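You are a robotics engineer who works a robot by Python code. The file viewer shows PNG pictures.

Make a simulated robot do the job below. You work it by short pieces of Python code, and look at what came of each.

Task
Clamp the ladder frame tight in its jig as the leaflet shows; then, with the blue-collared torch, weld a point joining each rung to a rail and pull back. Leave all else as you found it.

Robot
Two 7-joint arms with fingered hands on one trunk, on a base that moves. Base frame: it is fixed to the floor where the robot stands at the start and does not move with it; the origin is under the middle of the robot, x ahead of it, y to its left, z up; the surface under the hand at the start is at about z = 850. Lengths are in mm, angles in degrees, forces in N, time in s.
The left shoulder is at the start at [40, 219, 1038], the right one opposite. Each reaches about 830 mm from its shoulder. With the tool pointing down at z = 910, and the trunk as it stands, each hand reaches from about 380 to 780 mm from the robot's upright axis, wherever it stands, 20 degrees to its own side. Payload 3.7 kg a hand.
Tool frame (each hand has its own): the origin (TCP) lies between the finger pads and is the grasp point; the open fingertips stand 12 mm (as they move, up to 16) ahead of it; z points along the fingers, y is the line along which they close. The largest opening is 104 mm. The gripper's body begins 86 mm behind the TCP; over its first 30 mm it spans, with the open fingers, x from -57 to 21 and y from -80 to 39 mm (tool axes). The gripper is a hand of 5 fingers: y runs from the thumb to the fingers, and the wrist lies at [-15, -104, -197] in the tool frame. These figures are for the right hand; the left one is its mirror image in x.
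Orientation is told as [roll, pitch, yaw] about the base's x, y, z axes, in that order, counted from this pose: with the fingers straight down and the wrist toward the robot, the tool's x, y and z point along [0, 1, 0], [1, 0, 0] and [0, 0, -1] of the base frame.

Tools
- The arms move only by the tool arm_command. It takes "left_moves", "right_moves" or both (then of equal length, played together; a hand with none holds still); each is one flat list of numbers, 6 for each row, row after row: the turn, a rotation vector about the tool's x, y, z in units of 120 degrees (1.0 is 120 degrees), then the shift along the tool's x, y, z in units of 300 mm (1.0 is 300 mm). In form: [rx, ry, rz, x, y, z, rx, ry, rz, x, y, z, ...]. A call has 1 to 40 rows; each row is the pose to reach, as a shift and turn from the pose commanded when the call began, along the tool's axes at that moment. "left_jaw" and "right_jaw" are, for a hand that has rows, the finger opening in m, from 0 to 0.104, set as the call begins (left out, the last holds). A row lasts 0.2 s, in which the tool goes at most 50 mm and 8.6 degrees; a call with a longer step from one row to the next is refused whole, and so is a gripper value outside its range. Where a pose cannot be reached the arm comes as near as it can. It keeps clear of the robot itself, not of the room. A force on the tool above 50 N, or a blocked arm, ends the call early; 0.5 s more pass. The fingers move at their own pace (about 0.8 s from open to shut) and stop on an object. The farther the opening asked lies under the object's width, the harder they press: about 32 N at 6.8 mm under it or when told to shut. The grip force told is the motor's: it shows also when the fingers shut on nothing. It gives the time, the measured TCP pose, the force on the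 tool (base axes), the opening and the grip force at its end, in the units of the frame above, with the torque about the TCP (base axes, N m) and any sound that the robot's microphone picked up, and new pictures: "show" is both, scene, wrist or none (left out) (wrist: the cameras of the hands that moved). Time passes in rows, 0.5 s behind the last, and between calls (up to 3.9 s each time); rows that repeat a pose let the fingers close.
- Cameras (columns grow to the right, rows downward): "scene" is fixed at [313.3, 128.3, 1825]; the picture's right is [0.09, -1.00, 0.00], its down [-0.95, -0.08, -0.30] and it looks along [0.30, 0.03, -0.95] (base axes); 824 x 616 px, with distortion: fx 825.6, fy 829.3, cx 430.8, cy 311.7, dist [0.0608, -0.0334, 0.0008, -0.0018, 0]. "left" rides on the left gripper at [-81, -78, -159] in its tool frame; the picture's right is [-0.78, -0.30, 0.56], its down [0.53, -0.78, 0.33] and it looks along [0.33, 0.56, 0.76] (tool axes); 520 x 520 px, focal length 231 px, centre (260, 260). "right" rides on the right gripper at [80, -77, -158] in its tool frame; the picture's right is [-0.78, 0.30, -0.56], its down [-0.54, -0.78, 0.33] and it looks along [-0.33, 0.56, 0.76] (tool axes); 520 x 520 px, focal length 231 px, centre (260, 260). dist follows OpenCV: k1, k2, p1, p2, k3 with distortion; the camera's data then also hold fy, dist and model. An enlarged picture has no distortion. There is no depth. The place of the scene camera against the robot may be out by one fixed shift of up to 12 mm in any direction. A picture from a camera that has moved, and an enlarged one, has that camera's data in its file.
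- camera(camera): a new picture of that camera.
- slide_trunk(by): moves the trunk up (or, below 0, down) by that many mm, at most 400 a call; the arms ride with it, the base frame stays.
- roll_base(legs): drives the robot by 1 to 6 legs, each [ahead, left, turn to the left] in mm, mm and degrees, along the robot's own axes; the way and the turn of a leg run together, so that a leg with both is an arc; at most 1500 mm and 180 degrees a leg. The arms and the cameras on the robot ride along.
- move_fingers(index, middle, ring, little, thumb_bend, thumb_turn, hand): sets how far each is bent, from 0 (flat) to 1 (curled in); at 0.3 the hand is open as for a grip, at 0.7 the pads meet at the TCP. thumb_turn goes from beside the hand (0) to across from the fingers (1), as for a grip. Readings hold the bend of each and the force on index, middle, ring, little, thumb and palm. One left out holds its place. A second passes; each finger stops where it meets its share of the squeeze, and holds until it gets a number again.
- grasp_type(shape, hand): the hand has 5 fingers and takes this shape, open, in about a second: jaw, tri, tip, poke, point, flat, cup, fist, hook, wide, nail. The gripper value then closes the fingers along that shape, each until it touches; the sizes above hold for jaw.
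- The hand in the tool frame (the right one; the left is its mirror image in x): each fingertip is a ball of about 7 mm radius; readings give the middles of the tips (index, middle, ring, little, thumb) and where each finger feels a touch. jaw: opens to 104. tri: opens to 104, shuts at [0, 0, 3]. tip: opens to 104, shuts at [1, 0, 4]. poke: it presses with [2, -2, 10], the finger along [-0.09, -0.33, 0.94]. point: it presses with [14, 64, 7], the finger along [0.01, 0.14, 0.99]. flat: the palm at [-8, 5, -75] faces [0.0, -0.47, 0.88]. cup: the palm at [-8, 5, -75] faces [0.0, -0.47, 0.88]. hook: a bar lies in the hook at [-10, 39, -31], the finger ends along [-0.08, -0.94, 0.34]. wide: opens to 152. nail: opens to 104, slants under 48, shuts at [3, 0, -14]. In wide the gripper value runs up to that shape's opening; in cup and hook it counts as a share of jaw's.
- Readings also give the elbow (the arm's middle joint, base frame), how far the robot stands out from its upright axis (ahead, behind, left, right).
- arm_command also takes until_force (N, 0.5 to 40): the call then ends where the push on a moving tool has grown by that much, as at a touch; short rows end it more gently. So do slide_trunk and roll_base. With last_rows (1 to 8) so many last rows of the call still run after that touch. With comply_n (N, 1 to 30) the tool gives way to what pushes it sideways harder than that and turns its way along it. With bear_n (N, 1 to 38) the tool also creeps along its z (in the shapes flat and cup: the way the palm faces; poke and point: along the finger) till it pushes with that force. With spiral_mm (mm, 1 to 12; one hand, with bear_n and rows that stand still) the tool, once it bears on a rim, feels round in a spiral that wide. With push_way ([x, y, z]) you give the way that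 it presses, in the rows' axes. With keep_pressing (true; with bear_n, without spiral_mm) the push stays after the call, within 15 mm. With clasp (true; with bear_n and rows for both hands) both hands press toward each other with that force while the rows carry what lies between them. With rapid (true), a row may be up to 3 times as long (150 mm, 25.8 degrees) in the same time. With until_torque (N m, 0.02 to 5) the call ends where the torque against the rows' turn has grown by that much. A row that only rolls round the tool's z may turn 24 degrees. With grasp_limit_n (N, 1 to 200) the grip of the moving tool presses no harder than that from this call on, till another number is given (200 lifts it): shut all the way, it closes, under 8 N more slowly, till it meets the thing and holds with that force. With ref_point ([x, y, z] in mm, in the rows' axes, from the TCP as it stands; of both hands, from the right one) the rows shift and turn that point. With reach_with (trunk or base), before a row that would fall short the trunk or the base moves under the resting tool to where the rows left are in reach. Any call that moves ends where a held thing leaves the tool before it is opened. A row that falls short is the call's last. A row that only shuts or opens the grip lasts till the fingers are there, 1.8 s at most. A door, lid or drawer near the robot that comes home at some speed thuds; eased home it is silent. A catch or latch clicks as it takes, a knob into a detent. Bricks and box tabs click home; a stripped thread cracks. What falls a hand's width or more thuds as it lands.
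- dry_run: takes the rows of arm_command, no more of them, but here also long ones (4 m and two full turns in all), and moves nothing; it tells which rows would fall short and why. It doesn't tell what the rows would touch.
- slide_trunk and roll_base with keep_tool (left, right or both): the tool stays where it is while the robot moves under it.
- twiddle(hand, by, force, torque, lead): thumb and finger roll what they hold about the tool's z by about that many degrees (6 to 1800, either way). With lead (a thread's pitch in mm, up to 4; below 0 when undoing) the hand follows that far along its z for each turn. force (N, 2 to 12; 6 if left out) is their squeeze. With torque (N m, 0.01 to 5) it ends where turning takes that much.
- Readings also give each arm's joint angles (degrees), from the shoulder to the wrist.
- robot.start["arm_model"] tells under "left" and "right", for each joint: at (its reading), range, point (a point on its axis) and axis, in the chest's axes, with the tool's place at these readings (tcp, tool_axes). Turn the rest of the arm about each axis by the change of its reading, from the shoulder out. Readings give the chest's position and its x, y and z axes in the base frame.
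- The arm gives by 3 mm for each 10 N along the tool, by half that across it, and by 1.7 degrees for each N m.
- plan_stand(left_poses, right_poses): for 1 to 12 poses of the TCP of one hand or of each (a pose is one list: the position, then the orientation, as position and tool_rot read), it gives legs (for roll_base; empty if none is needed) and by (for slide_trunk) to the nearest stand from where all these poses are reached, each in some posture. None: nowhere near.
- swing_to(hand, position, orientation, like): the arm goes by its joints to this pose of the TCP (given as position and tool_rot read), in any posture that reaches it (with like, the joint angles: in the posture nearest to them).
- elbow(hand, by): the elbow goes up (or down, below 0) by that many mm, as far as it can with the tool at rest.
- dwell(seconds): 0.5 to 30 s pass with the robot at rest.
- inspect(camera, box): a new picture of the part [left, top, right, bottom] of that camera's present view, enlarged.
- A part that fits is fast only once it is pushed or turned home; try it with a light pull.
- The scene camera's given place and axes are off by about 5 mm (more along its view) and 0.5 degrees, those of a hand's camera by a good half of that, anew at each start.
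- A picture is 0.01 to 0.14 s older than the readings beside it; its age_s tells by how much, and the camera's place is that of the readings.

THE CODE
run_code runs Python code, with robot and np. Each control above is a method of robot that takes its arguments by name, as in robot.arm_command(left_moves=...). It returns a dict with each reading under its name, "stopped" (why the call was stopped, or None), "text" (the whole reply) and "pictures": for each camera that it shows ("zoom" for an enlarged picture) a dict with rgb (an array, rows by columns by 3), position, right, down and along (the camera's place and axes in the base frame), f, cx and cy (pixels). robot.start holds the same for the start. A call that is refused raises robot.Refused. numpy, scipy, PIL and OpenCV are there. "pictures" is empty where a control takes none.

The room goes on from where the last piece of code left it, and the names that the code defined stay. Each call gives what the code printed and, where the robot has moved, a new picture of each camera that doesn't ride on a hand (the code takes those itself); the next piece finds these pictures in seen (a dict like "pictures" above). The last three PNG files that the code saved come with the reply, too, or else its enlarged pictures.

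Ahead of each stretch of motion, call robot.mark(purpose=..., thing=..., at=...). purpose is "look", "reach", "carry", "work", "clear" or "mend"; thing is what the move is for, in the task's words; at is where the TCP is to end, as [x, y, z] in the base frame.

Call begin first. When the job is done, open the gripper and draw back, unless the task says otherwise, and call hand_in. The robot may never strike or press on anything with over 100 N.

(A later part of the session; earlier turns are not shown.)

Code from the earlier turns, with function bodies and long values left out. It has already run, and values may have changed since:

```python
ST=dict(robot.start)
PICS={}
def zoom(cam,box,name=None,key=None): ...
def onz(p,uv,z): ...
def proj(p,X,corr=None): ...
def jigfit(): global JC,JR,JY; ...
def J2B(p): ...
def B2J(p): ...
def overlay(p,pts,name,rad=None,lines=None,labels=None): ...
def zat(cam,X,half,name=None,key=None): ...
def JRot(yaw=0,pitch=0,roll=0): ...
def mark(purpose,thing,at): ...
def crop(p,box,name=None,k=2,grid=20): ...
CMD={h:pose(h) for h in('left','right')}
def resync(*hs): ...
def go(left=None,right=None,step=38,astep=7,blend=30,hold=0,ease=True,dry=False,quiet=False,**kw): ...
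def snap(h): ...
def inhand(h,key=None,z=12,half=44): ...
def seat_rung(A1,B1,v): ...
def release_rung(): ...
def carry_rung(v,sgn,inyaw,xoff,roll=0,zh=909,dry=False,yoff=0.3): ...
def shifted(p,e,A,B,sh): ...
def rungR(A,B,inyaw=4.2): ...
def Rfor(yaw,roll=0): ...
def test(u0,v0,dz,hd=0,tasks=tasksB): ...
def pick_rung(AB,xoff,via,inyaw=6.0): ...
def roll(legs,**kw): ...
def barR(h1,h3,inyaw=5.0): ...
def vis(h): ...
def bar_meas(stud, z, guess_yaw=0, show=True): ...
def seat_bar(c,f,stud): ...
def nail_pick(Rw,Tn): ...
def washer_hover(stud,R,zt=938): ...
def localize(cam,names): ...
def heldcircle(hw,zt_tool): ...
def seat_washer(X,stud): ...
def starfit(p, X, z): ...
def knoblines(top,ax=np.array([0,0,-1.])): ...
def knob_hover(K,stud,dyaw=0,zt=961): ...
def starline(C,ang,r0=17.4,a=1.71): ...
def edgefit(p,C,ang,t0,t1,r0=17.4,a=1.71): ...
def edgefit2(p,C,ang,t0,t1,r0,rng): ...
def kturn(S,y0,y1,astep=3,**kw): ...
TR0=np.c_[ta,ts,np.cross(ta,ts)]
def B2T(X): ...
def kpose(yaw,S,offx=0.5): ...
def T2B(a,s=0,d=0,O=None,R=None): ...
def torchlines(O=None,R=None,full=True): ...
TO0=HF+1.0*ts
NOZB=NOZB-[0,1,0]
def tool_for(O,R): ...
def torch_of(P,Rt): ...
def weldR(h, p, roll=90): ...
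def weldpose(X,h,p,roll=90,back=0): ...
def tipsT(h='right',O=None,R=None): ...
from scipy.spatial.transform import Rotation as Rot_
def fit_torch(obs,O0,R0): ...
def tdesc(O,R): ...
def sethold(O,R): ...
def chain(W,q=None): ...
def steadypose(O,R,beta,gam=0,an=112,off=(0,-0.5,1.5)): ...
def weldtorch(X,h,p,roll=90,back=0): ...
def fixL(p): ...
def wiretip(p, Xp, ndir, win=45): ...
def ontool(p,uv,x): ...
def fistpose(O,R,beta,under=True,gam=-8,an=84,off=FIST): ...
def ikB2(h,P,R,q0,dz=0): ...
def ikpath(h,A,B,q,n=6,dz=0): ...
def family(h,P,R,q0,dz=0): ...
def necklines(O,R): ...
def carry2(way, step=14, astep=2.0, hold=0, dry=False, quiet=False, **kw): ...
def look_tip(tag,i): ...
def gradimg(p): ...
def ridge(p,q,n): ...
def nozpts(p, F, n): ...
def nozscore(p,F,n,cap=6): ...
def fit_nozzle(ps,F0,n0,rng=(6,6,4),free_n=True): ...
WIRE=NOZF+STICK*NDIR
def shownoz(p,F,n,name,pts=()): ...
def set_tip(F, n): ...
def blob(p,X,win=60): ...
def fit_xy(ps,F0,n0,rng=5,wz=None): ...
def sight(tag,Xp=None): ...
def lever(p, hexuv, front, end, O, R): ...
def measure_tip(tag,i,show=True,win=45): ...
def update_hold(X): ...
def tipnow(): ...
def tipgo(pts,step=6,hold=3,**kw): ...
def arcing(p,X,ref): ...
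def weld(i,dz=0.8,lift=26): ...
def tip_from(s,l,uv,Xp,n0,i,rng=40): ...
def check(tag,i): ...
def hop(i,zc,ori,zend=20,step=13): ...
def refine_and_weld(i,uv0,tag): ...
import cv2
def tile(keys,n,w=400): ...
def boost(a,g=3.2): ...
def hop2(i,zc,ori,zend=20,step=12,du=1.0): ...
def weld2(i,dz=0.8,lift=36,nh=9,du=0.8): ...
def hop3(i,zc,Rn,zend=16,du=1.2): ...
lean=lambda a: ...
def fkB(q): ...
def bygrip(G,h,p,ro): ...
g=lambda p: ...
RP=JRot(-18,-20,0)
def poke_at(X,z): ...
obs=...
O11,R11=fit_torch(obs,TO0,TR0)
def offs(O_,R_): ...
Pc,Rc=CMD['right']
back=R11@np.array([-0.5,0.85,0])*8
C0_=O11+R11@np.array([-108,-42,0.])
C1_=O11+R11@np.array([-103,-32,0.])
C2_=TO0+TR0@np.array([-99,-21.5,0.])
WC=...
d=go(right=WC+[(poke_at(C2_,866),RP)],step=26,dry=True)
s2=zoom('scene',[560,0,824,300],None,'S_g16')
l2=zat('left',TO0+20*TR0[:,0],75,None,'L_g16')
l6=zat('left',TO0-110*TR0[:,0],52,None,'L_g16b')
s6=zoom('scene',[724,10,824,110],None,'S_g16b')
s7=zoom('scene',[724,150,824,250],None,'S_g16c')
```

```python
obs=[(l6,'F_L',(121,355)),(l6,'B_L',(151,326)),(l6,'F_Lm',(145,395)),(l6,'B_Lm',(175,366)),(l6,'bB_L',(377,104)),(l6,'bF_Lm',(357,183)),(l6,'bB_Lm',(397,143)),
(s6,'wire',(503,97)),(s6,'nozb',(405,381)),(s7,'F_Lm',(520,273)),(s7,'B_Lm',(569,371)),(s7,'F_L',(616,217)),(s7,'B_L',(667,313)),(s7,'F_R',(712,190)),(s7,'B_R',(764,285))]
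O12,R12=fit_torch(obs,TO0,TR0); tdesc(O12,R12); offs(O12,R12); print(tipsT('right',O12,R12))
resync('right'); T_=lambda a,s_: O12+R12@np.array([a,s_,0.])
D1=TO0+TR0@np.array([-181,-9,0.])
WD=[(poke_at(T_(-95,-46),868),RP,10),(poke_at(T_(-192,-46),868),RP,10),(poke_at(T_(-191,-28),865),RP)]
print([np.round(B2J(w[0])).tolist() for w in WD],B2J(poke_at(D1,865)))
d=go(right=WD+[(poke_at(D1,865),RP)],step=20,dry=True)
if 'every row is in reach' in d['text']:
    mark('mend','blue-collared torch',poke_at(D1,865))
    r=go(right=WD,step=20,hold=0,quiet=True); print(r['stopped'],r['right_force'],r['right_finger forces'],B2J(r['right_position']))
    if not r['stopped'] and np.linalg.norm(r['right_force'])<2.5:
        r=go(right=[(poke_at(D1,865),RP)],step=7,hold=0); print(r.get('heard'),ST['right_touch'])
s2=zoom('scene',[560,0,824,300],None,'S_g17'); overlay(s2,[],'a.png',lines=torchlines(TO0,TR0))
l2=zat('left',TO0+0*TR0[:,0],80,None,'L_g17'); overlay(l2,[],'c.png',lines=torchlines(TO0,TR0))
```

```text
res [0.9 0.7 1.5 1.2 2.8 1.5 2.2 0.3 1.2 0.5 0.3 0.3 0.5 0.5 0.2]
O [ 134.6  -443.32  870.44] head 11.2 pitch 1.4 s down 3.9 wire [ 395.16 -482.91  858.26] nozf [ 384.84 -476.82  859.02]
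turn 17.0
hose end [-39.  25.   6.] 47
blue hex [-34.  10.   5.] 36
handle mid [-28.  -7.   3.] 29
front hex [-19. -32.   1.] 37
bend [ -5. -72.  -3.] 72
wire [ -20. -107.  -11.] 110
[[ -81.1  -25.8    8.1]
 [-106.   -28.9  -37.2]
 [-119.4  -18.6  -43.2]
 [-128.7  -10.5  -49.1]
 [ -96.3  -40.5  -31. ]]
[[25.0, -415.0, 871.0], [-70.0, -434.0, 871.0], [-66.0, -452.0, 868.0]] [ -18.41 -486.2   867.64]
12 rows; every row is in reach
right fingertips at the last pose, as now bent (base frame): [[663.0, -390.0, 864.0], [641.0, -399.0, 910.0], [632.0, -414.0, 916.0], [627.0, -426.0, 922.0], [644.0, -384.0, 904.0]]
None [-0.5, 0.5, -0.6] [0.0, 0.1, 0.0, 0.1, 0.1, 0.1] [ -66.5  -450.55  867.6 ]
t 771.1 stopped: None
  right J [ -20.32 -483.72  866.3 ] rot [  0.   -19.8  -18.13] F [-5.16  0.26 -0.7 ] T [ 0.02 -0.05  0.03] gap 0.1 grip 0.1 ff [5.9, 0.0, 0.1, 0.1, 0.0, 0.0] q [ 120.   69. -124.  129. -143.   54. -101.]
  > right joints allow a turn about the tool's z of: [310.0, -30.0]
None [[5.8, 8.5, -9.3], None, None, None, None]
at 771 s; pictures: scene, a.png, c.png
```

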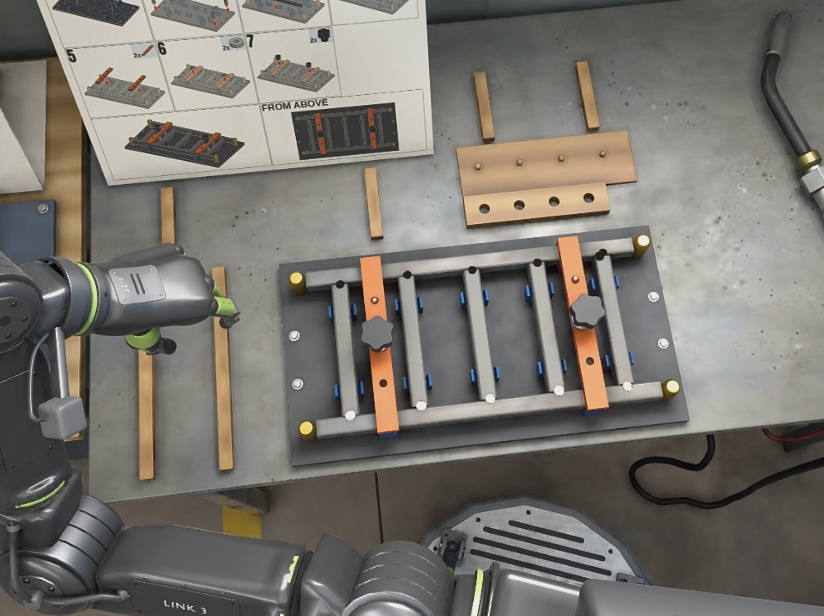

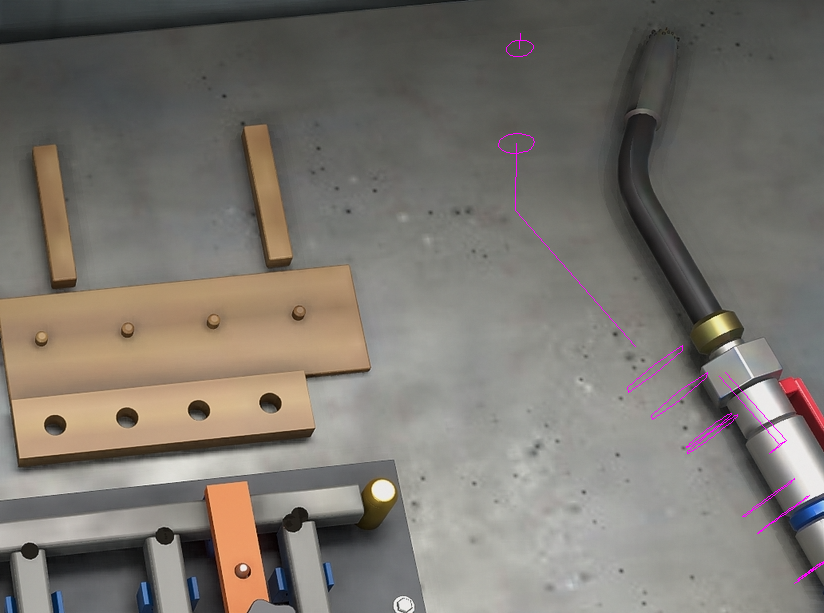

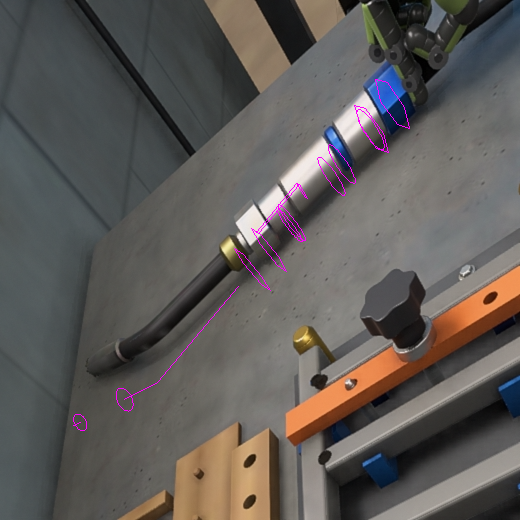

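```python
resync('right'); Pc,Rc=CMD['right']; back=JR@np.array([-6,7,0.])
A3=J2B([291,-458,0])
WE=[(Pc+back+[0,0,3],RP,4),(Pc+back+[0,0,66],RP,25),(poke_at(A3,935),RP,20),(poke_at(A3,905),RP)]
mark('mend','blue-collared torch',WE[-1][0])
r=go(right=WE,step=32,hold=0); print(r.get('heard'))
l6=zat('left',TO0-90*TR0[:,0]+JR@np.array([0,-25,0]),48,None,'L_g18'); 
p6=inhand('right','R_g18',z=30,half=120)
s7=zoom('scene',[724,150,824,270],None,'S_g18c')
crop(l6,[0,0,520,520],'a.png',2); crop(p6,[0,0,520,520],'b.png',2); crop(s7,[0,0,s7['rgb'].shape[1],s7['rgb'].shape[0]],'c.png',1)
```

```text
t 775.5 stopped: None
  right J [ 285.35 -457.01  910.  ] rot [  0.   -20.4  -17.93] F [0.38 0.33 0.1 ] T [0.   0.01 0.01] gap 0.1 grip 0.0 ff [0.0, 0.0, 0.1, 0.0, 0.0, 0.1] q [ 102.   14. -112.   48. -108.   37. -130.]
  > right joints allow a turn about the tool's z of: [50.0, -10.0]
None
at 776 s; pictures: scene, a.png, b.png, c.png
```

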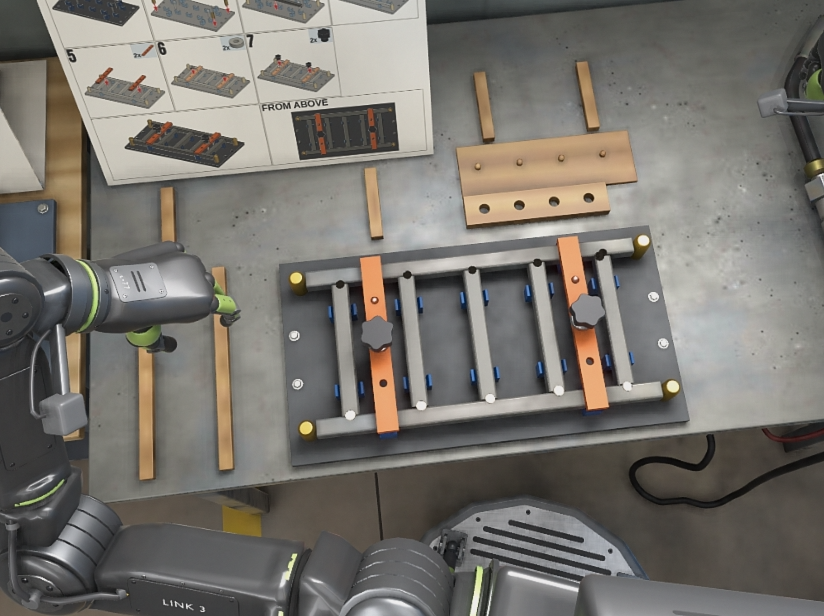

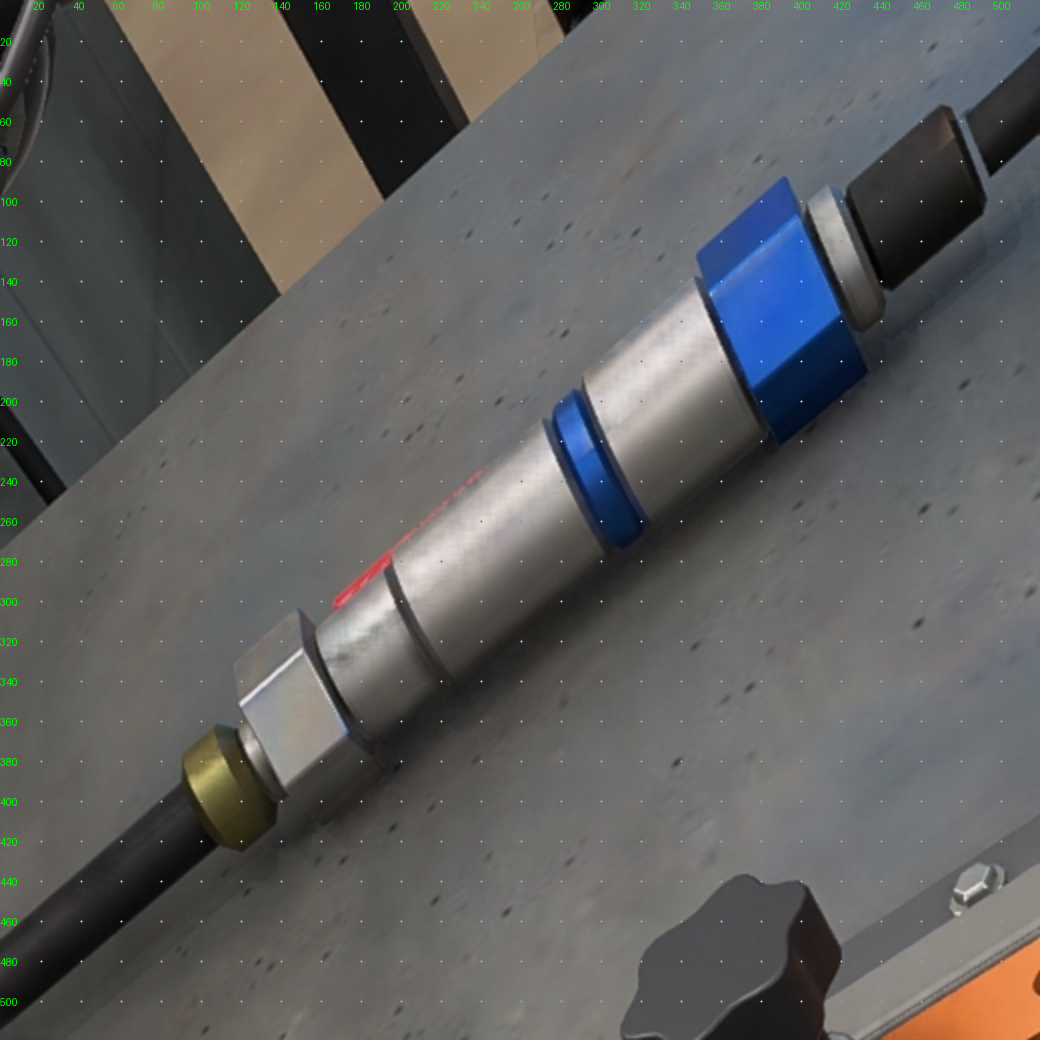

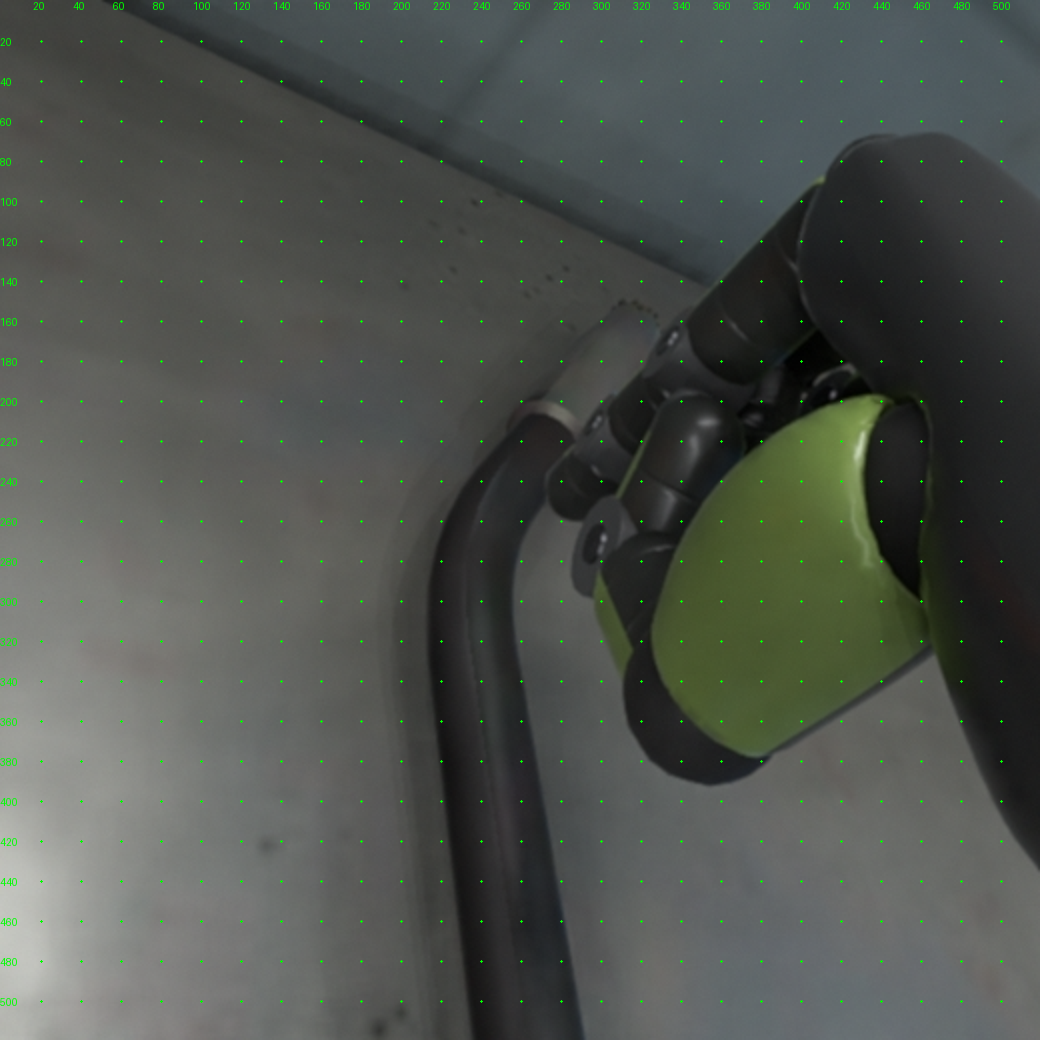

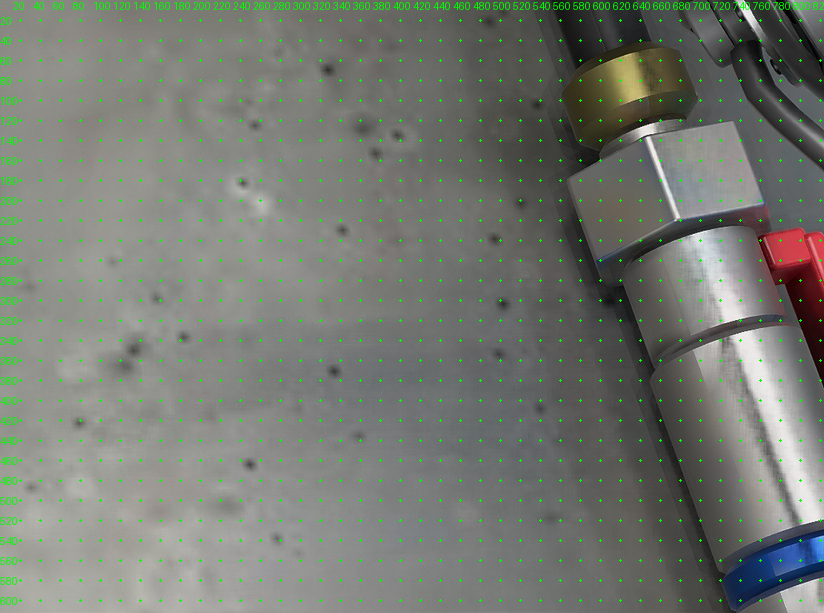

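```python
obs=[(l6,'F_L',(119,351)),(l6,'B_L',(151,323)),(l6,'F_Lm',(143,395)),(l6,'B_Lm',(175,367)),(l6,'bB_L',(400,107)),(l6,'bF_L',(354,146)),(l6,'bF_Lm',(376,193)),(l6,'bB_Lm',(421,154)),
(p6,'nozb',(271,216)),(s7,'F_Lm',(567,180)),(s7,'B_Lm',(600,261)),(s7,'F_L',(645,136)),(s7,'B_L',(677,219)),(s7,'F_R',(732,121)),(s7,'B_R',(764,202))]
O13,R13=fit_torch(obs,TO0,TR0); tdesc(O13,R13); offs(O13,R13); print(tipsT('right',O13,R13)[0])
pl=zoom('left',[200,0,460,260],None,'L_hose'); overlay(pl,[],'a.png',lines=torchlines(TO0,TR0))
pr=snap('right'); cv2.imwrite('b.png',cv2.resize(pr['rgb'],None,fx=1.6,fy=1.6)[:,:,::-1])
cv2.imwrite('c.png',tile(['R_t0','R_t1','S_t1'],3,500)); print([k for k in PICS if k.startswith('r')][-20:])
```

```text
res [1.1 0.9 1.3 0.3 1.2 1.8 1.3 1.6 1.  0.9 1.2 0.9 1.1 1.6 1.3]
O [ 145.93 -463.57  868.64] head 5.5 pitch -0.2 s down -0.5 wire [ 401.56 -528.82  870.04] nozf [ 391.88 -521.74  869.95]
turn 22.1
hose end [-31.  25.  -1.] 40
blue hex [-25.   5.  -1.] 25
handle mid [-18. -19.  -1.] 26
front hex [ -8. -52.  -1.] 53
bend [   8. -106.   -0.] 107
wire [ -14. -153.    1.] 154
[142.5   5.5 -37.7]
['r69', 'r70', 'r71', 'r72', 'r75', 'r76', 'r_lie', 'r77', 'r78', 'r79', 'r80', 'r81', 'r99', 'r100', 'r101', 'r102', 'r103', 'r104', 'r105', 'r106']
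at 776 s; pictures: a.png, b.png, c.png
```

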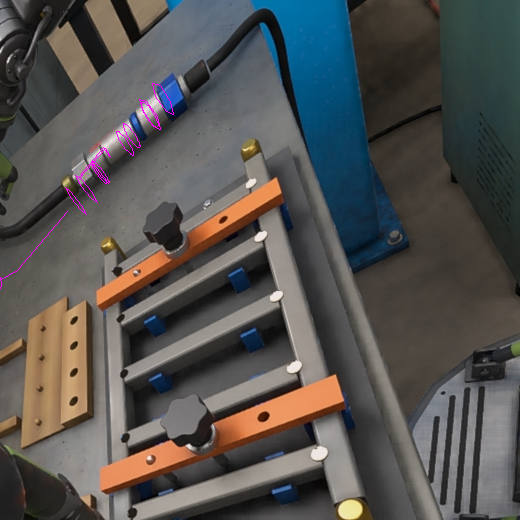

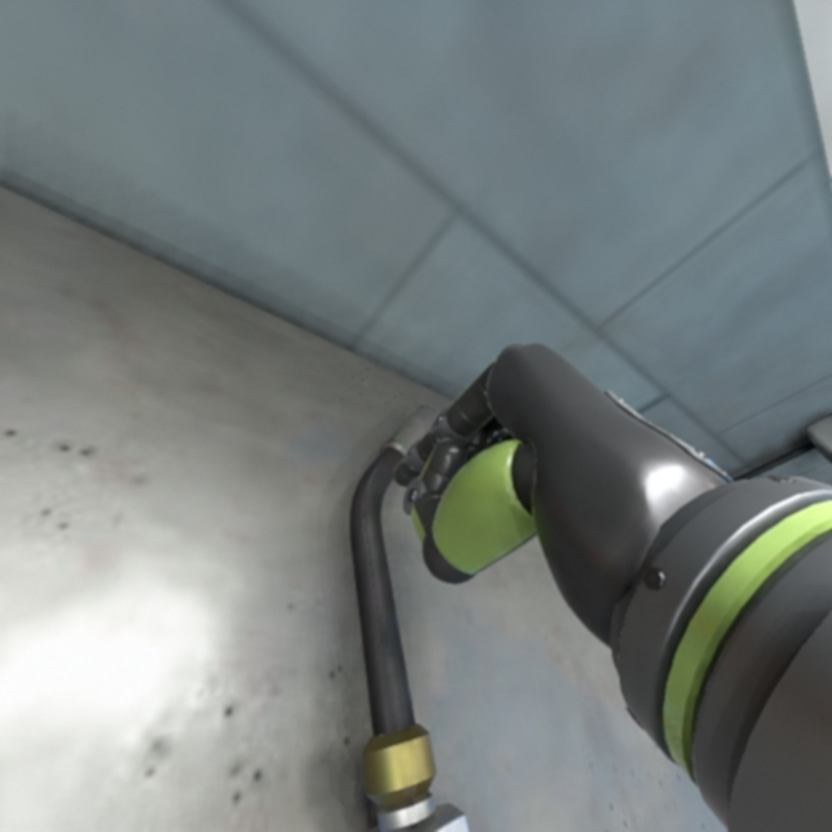

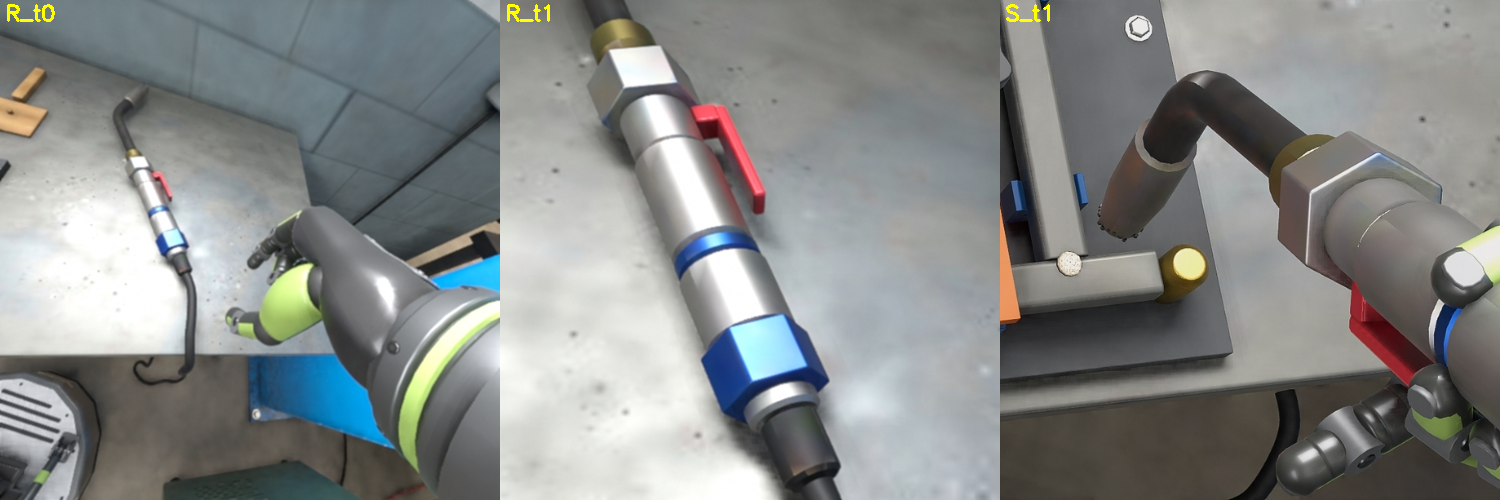

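```python
p0=PICS['R_t0']; print(p0['rgb'].shape)
crop(p0,[120,230,260,410],'a.png',5)
pl2=zoom('left',[285,0,385,100],None,'L_hose2'); crop(pl2,[0,0,520,520],'b.png',2)
edge=[J2B([-140,v,849.5]) for v in (-250,-800)]
L=[edge]+[[J2B([u,v,858]) for u in (-140,-40)] for v in (-450,-500,-550,-600)]
overlay(pl2,[],'c.png',lines=L+torchlines(O13,R13))
```

```text
(520, 520, 3)
at 776 s; pictures: a.png, b.png, c.png
```

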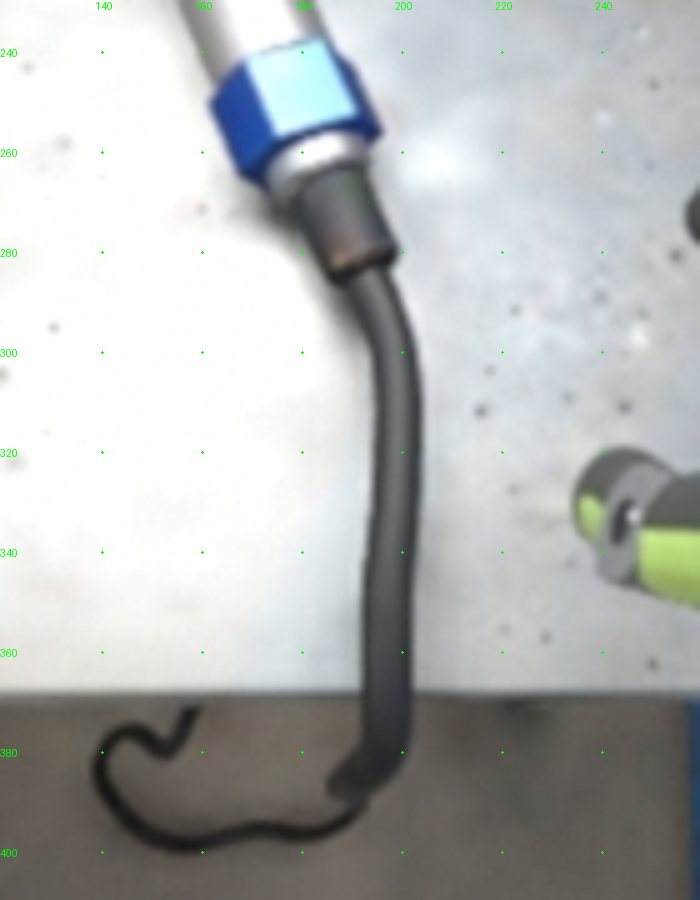

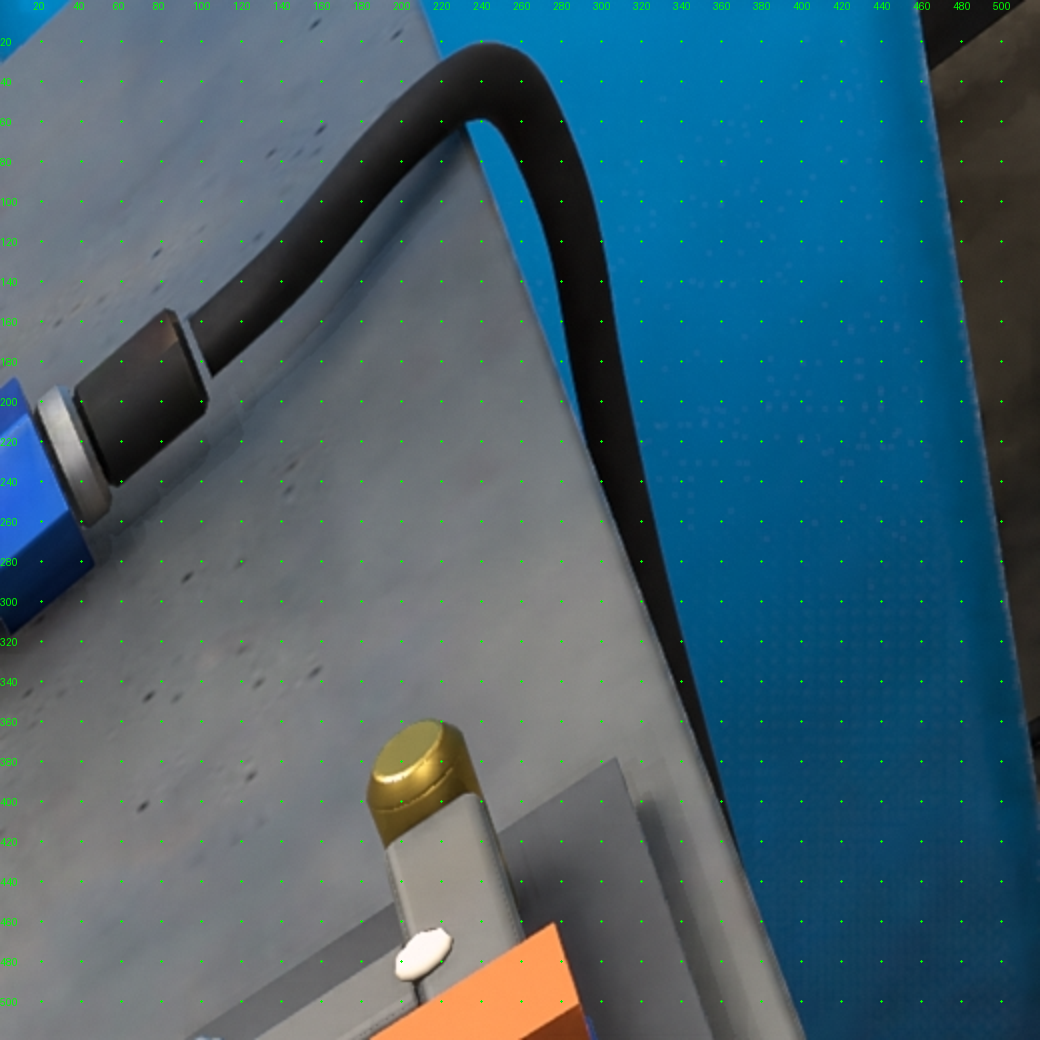

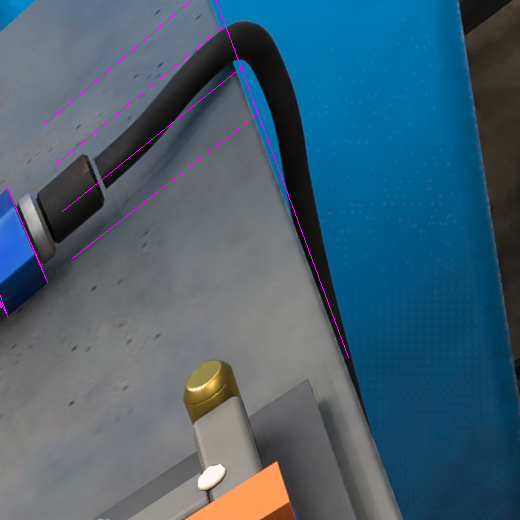

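```python
print('hose crossed the edge at',B2J(onz(p0,(197,368),862)))
Hh=O13-210*R13[:,0]
def crook(h,s_=17.0,a=139):
    Rr=weldR(h,0,0); return Hh+Rr@np.array([210+a,s_,0.])
Rr=weldR(23,0,0); offs(Hh+210*Rr[:,0],Rr)
resync('right')
WF=[(poke_at(crook(5.5,34,135),898),RP,8),(poke_at(crook(5.5,29,137),866),RP)]
WG=[(poke_at(crook(h),866),RP,10) for h in (7,13,19)]+[(poke_at(crook(24),866),RP)]
d=go(right=WF+WG,step=14,dry=True)
if 'every row is in reach' in d['text']:
    mark('mend','blue-collared torch',WG[-1][0])
    r=go(right=WF,step=18,hold=0,quiet=True); print(r['stopped'],r['right_force'],r['right_finger forces'],B2J(r['right_position']))
    if not r['stopped'] and np.linalg.norm(r['right_force'])<2.5:
        r=go(right=WG,step=9,hold=2); print(r.get('heard'),ST['right_touch'],r.get('right_mean force'))
s2=zoom('scene',[560,0,824,300],None,'S_g19'); overlay(s2,[],'a.png',lines=torchlines(TO0,TR0))
l2=zat('left',TO0+0*TR0[:,0],80,None,'L_g19'); overlay(l2,[],'c.png',lines=torchlines(TO0,TR0))
```

```text
hose crossed the edge at [-140.09 -525.61  862.  ]
turn 4.7
hose end [-31.  25.  -1.] 40
blue hex [-29.  21.  -1.] 36
handle mid [-27.  16.  -1.] 31
front hex [-24.  10.  -1.] 26
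bend [-18.  -1.  -1.] 18
wire [-21. -12.  -1.] 24
15 rows; every row is in reach
right fingertips at the last pose, as now bent (base frame): [[903.0, -208.0, 866.0], [882.0, -217.0, 911.0], [874.0, -232.0, 918.0], [868.0, -244.0, 924.0], [885.0, -203.0, 906.0]]
None [0.6, 0.0, -0.6] [0.0, 0.1, 0.0, 0.0, 0.0, 0.1] [ 276.63 -477.66  868.8 ]
t 780.8 stopped: None
  right J [ 254.59 -357.49  869.2 ] rot [ -0.2  -19.7  -17.93] F [ 0.4  -1.51 -1.2 ] T [ 0.02 -0.02 -0.03] gap 0.1 grip 0.0 ff [1.6, 0.0, 0.0, 0.1, 0.0, 0.0] q [ 104.   12. -116.   67. -126.   46. -102.]
  > right joints allow a turn about the tool's z of: [60.0, -30.0]
None [[7.5, 2.2, 0.8], None, None, None, None] [-0.31, -1.61, 0.17]
at 781 s; pictures: scene, a.png, c.png
```

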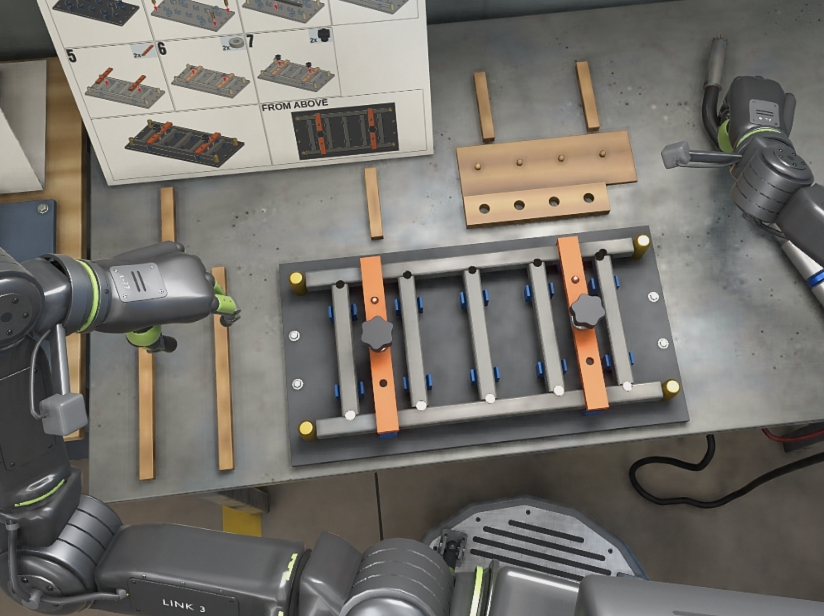

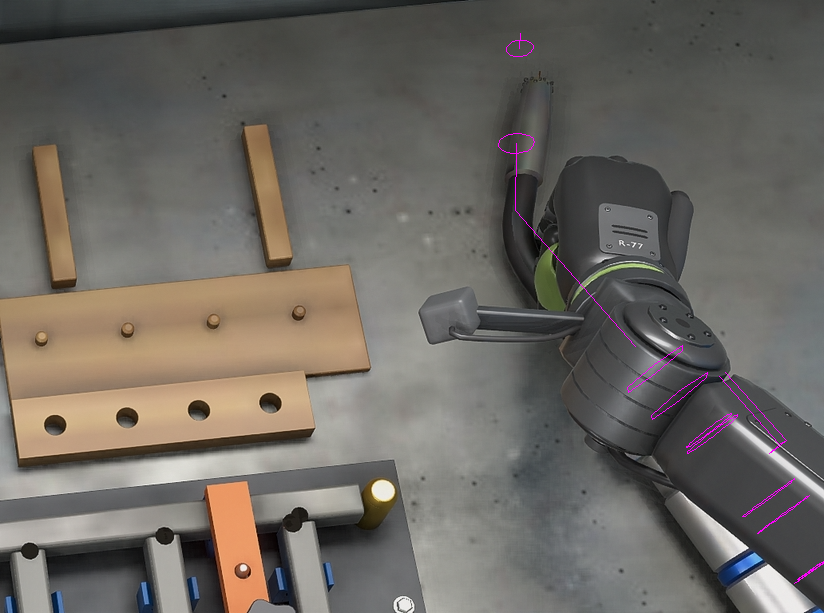

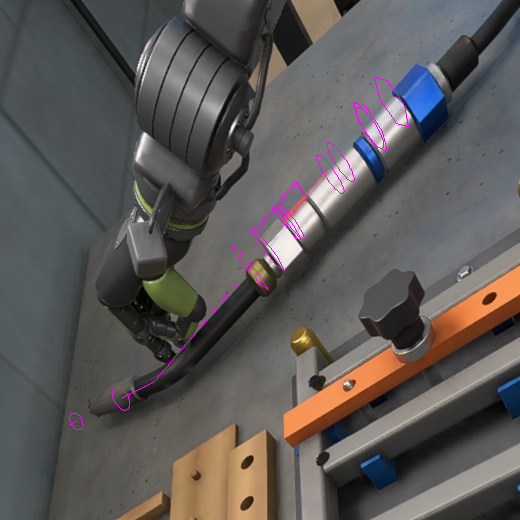

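```python
mark('clear','blue-collared torch',poke_at(crook(22),866))
r=go(right=[(poke_at(crook(22),866),RP)],step=4,hold=3); print(r.get('heard'),ST['right_touch'],r.get('right_mean force'))
s2=zoom('scene',[560,0,824,300],None,'S_g20'); overlay(s2,[],'a.png',lines=torchlines(TO0,TR0))
l2=zat('left',TO0+0*TR0[:,0],80,None,'L_g20'); overlay(l2,[],'c.png',lines=torchlines(TO0,TR0))
```

```text
t 782.7 stopped: None
  right J [ 258.4  -366.16  868.9 ] rot [ -0.2  -19.7  -17.93] F [ 0.18  0.37 -0.6 ] T [-0.01 -0.03 -0.02] gap 0.1 grip 0.2 ff [0.0, 0.0, 0.1, 0.0, 0.0, 0.0] q [ 104.   13. -116.   66. -125.   44. -103.]
  > right joints allow a turn about the tool's z of: [60.0, -20.0]
None [None, None, None, None, None] [-0.13, -0.02, 0.22]
at 783 s; pictures: scene, a.png, c.png
```

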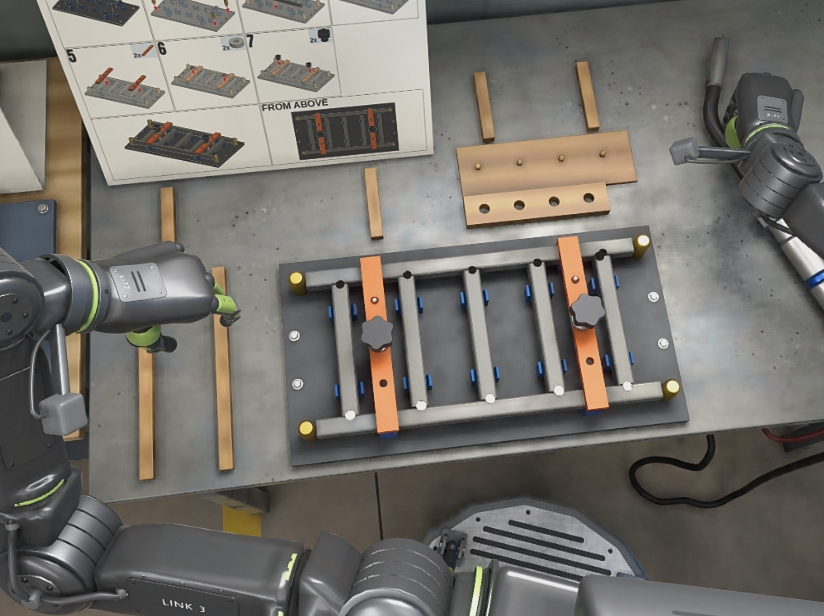

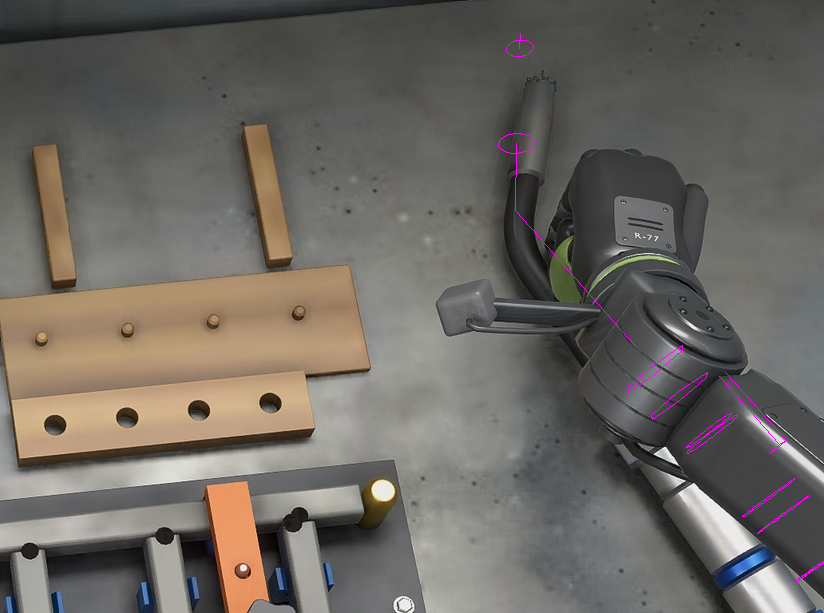

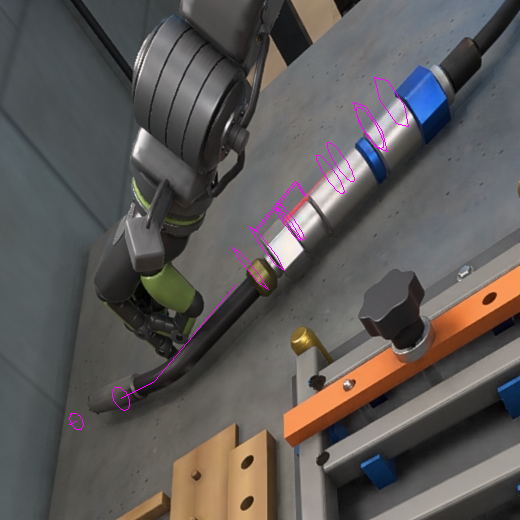

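```python
resync('right'); resync('left'); Pc,Rc=CMD['right']
REND=(J2B([60,-400,1070]),JRot(-18,-5,0))
WR=[(Pc+[0,0,80],Rc,35),REND]; d=go(right=WR,step=32,astep=5,dry=True)
if 'every row is in reach' in d['text']:
    mark('clear','blue-collared torch',REND[0])
    r=go(right=WR,step=32,astep=5); print(r.get('heard'))
l6=zat('left',TO0-100*TR0[:,0]+JR@np.array([-20,15,0]),48,None,'L_g21'); crop(l6,[0,0,520,520],'a.png',2)
s6=zoom('scene',[680,10,780,110],None,'S_g21b'); crop(s6,[0,0,s6['rgb'].shape[1],s6['rgb'].shape[0]],'b.png',1)
pr=snap('right'); crop(pr,[0,0,520,520],'c.png',2)
```

```text
12 rows; every row is in reach
right fingertips at the last pose, as now bent (base frame): [[719.0, -292.0, 1065.0], [711.0, -304.0, 1114.0], [705.0, -319.0, 1122.0], [701.0, -331.0, 1128.0], [713.0, -289.0, 1108.0]]
t 786.1 stopped: None
  right J [  59.55 -402.37 1067.7 ] rot [  0.6   -5.4  -18.03] F [-0.08 -0.39  0.1 ] T [-0.01  0.02 -0.01] gap 0.1 grip 0.1 ff [0.0, 0.0, 0.1, 0.0, 0.1, 0.1] q [ 132.   38. -106.   93.  -90.   72. -126.]
  > right joints allow a turn about the tool's z of: [110.0, -30.0]
None
at 786 s; pictures: scene, a.png, b.png, c.png
```

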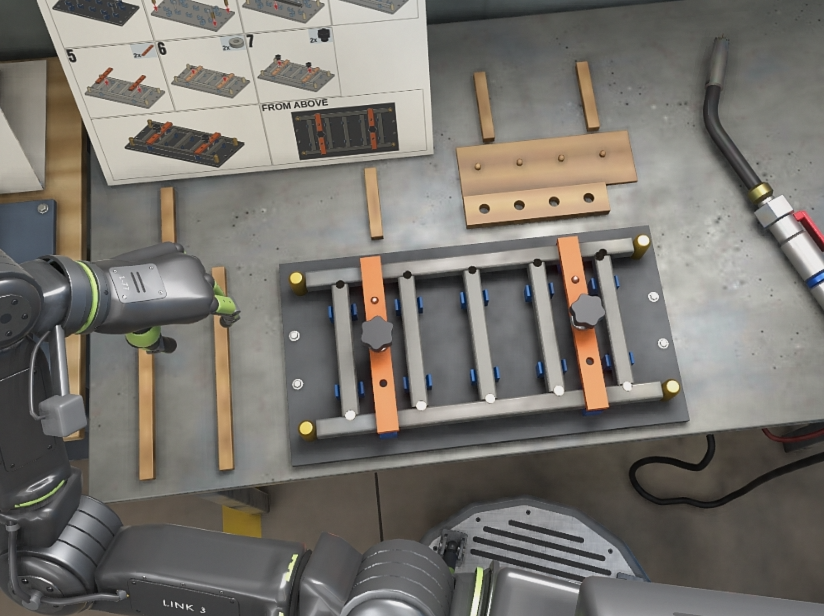

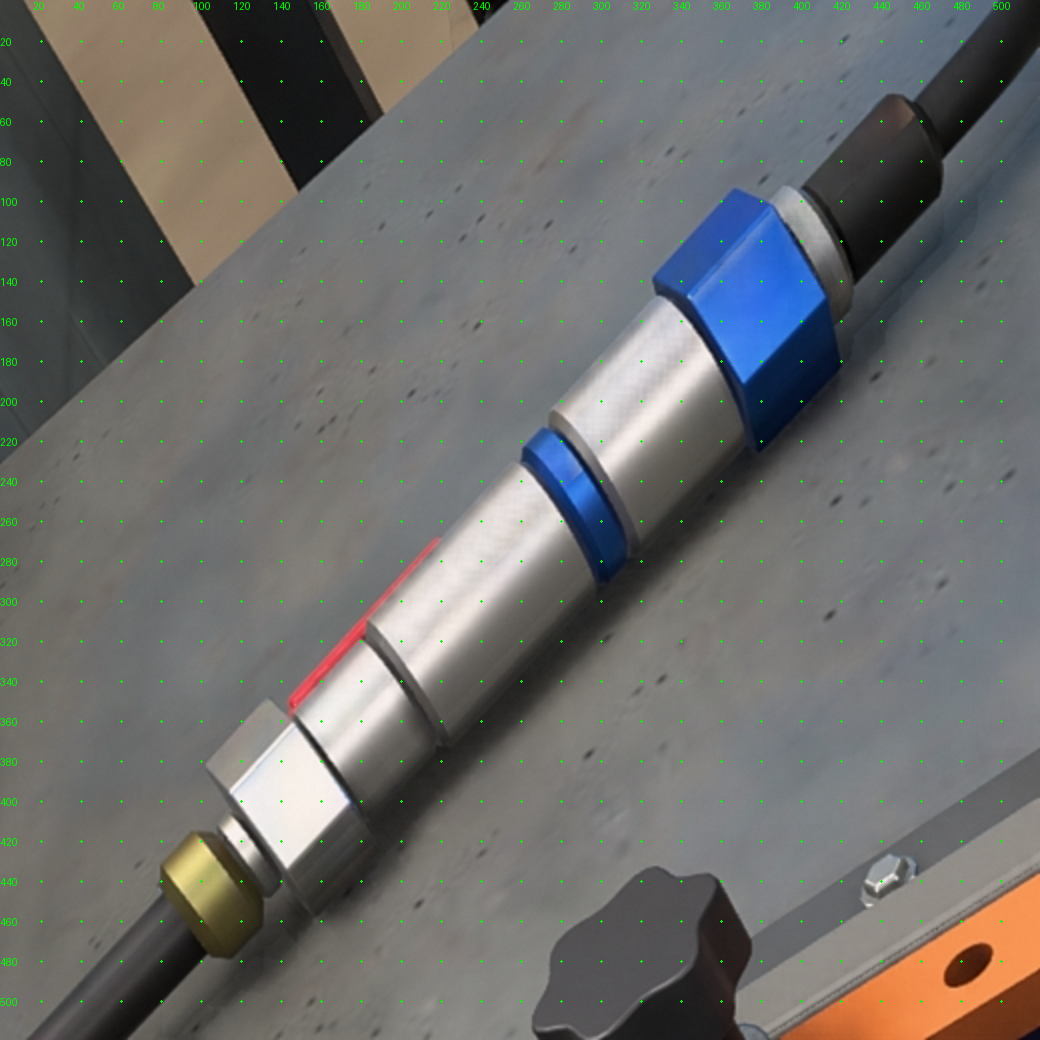

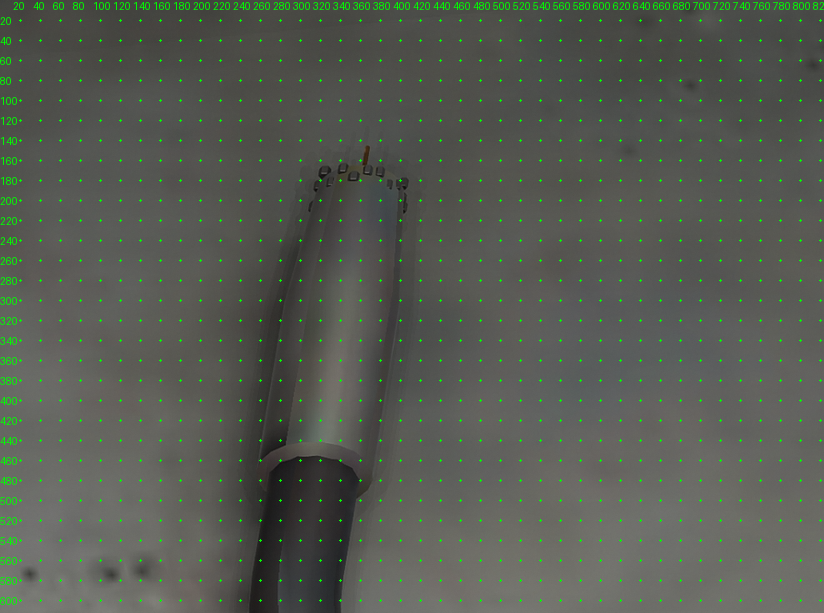

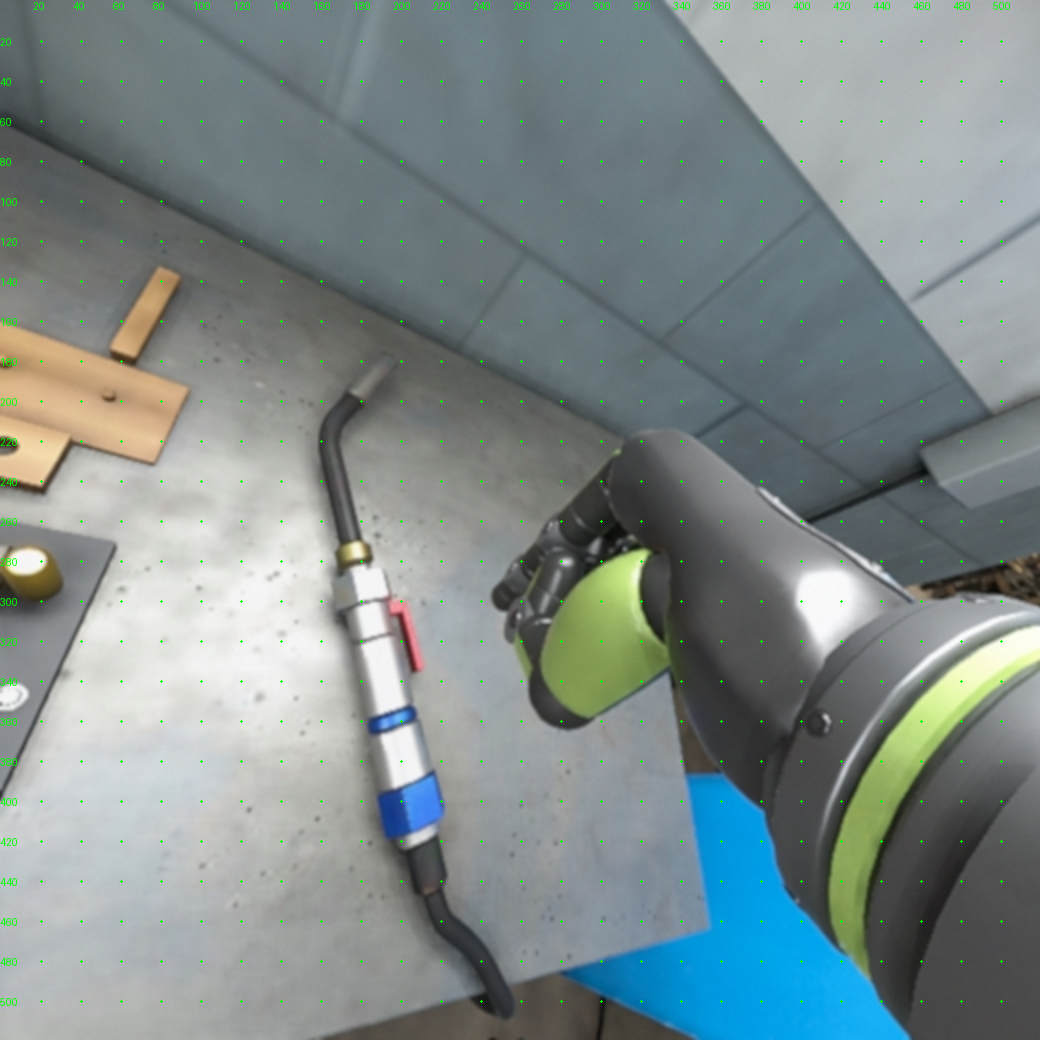

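```python
obs=[(l6,'F_L',(114,396)),(l6,'B_L',(147,362)),(l6,'F_Lm',(143,433)),(l6,'B_Lm',(174,400)),(l6,'bB_L',(386,102)),(l6,'bF_L',(344,148)),(l6,'bF_Lm',(371,191)),(l6,'bB_Lm',(412,146)),
(s6,'wire',(367,146)),(s6,'nozb',(316,478))]
s7=zoom('scene',[724,170,824,270],None,'S_g21c')
O14,R14=fit_torch(obs,O11,R11); tdesc(O14,R14); offs(O14,R14)
st=robot.start['pictures']['scene']['rgb'].astype(np.uint8); nw=snap('scene')['rgb'].astype(np.uint8)
cv2.imwrite('a.png',st[:,:,::-1]); cv2.imwrite('b.png',cv2.addWeighted(st,0.5,nw,0.5,0)[:,:,::-1]); overlay(s7,[],'c.png',lines=torchlines(O14,R14))
p=dict(robot.start['pictures']['scene']); p['cam']='scene'
print('start: model nozzle px',proj(snap('scene'),TO0+TR0@NOZB),'front hex px',proj(snap('scene'),TO0))
```

```text
res [0.7 1.1 0.9 0.8 0.9 1.3 0.6 1.4 0.4 0.3]
O [ 121.63 -393.12  869.53] head 21.7 pitch 0.1 s down 0.3 wire [ 385.32 -384.47  868.72] nozf [ 374.04 -380.37  868.77]
turn 5.9
hose end [-41.  38.   0.] 56
blue hex [-39.  33.   0.] 51
handle mid [-36.  27.   0.] 45
front hex [-32.  18.   0.] 37
bend [-26.   5.  -0.] 26
wire [-30.  -9.  -1.] 31
start: model nozzle px [709.5   70.11] front hex px [783.02 187.24]
at 786 s; pictures: a.png, b.png, c.png
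```

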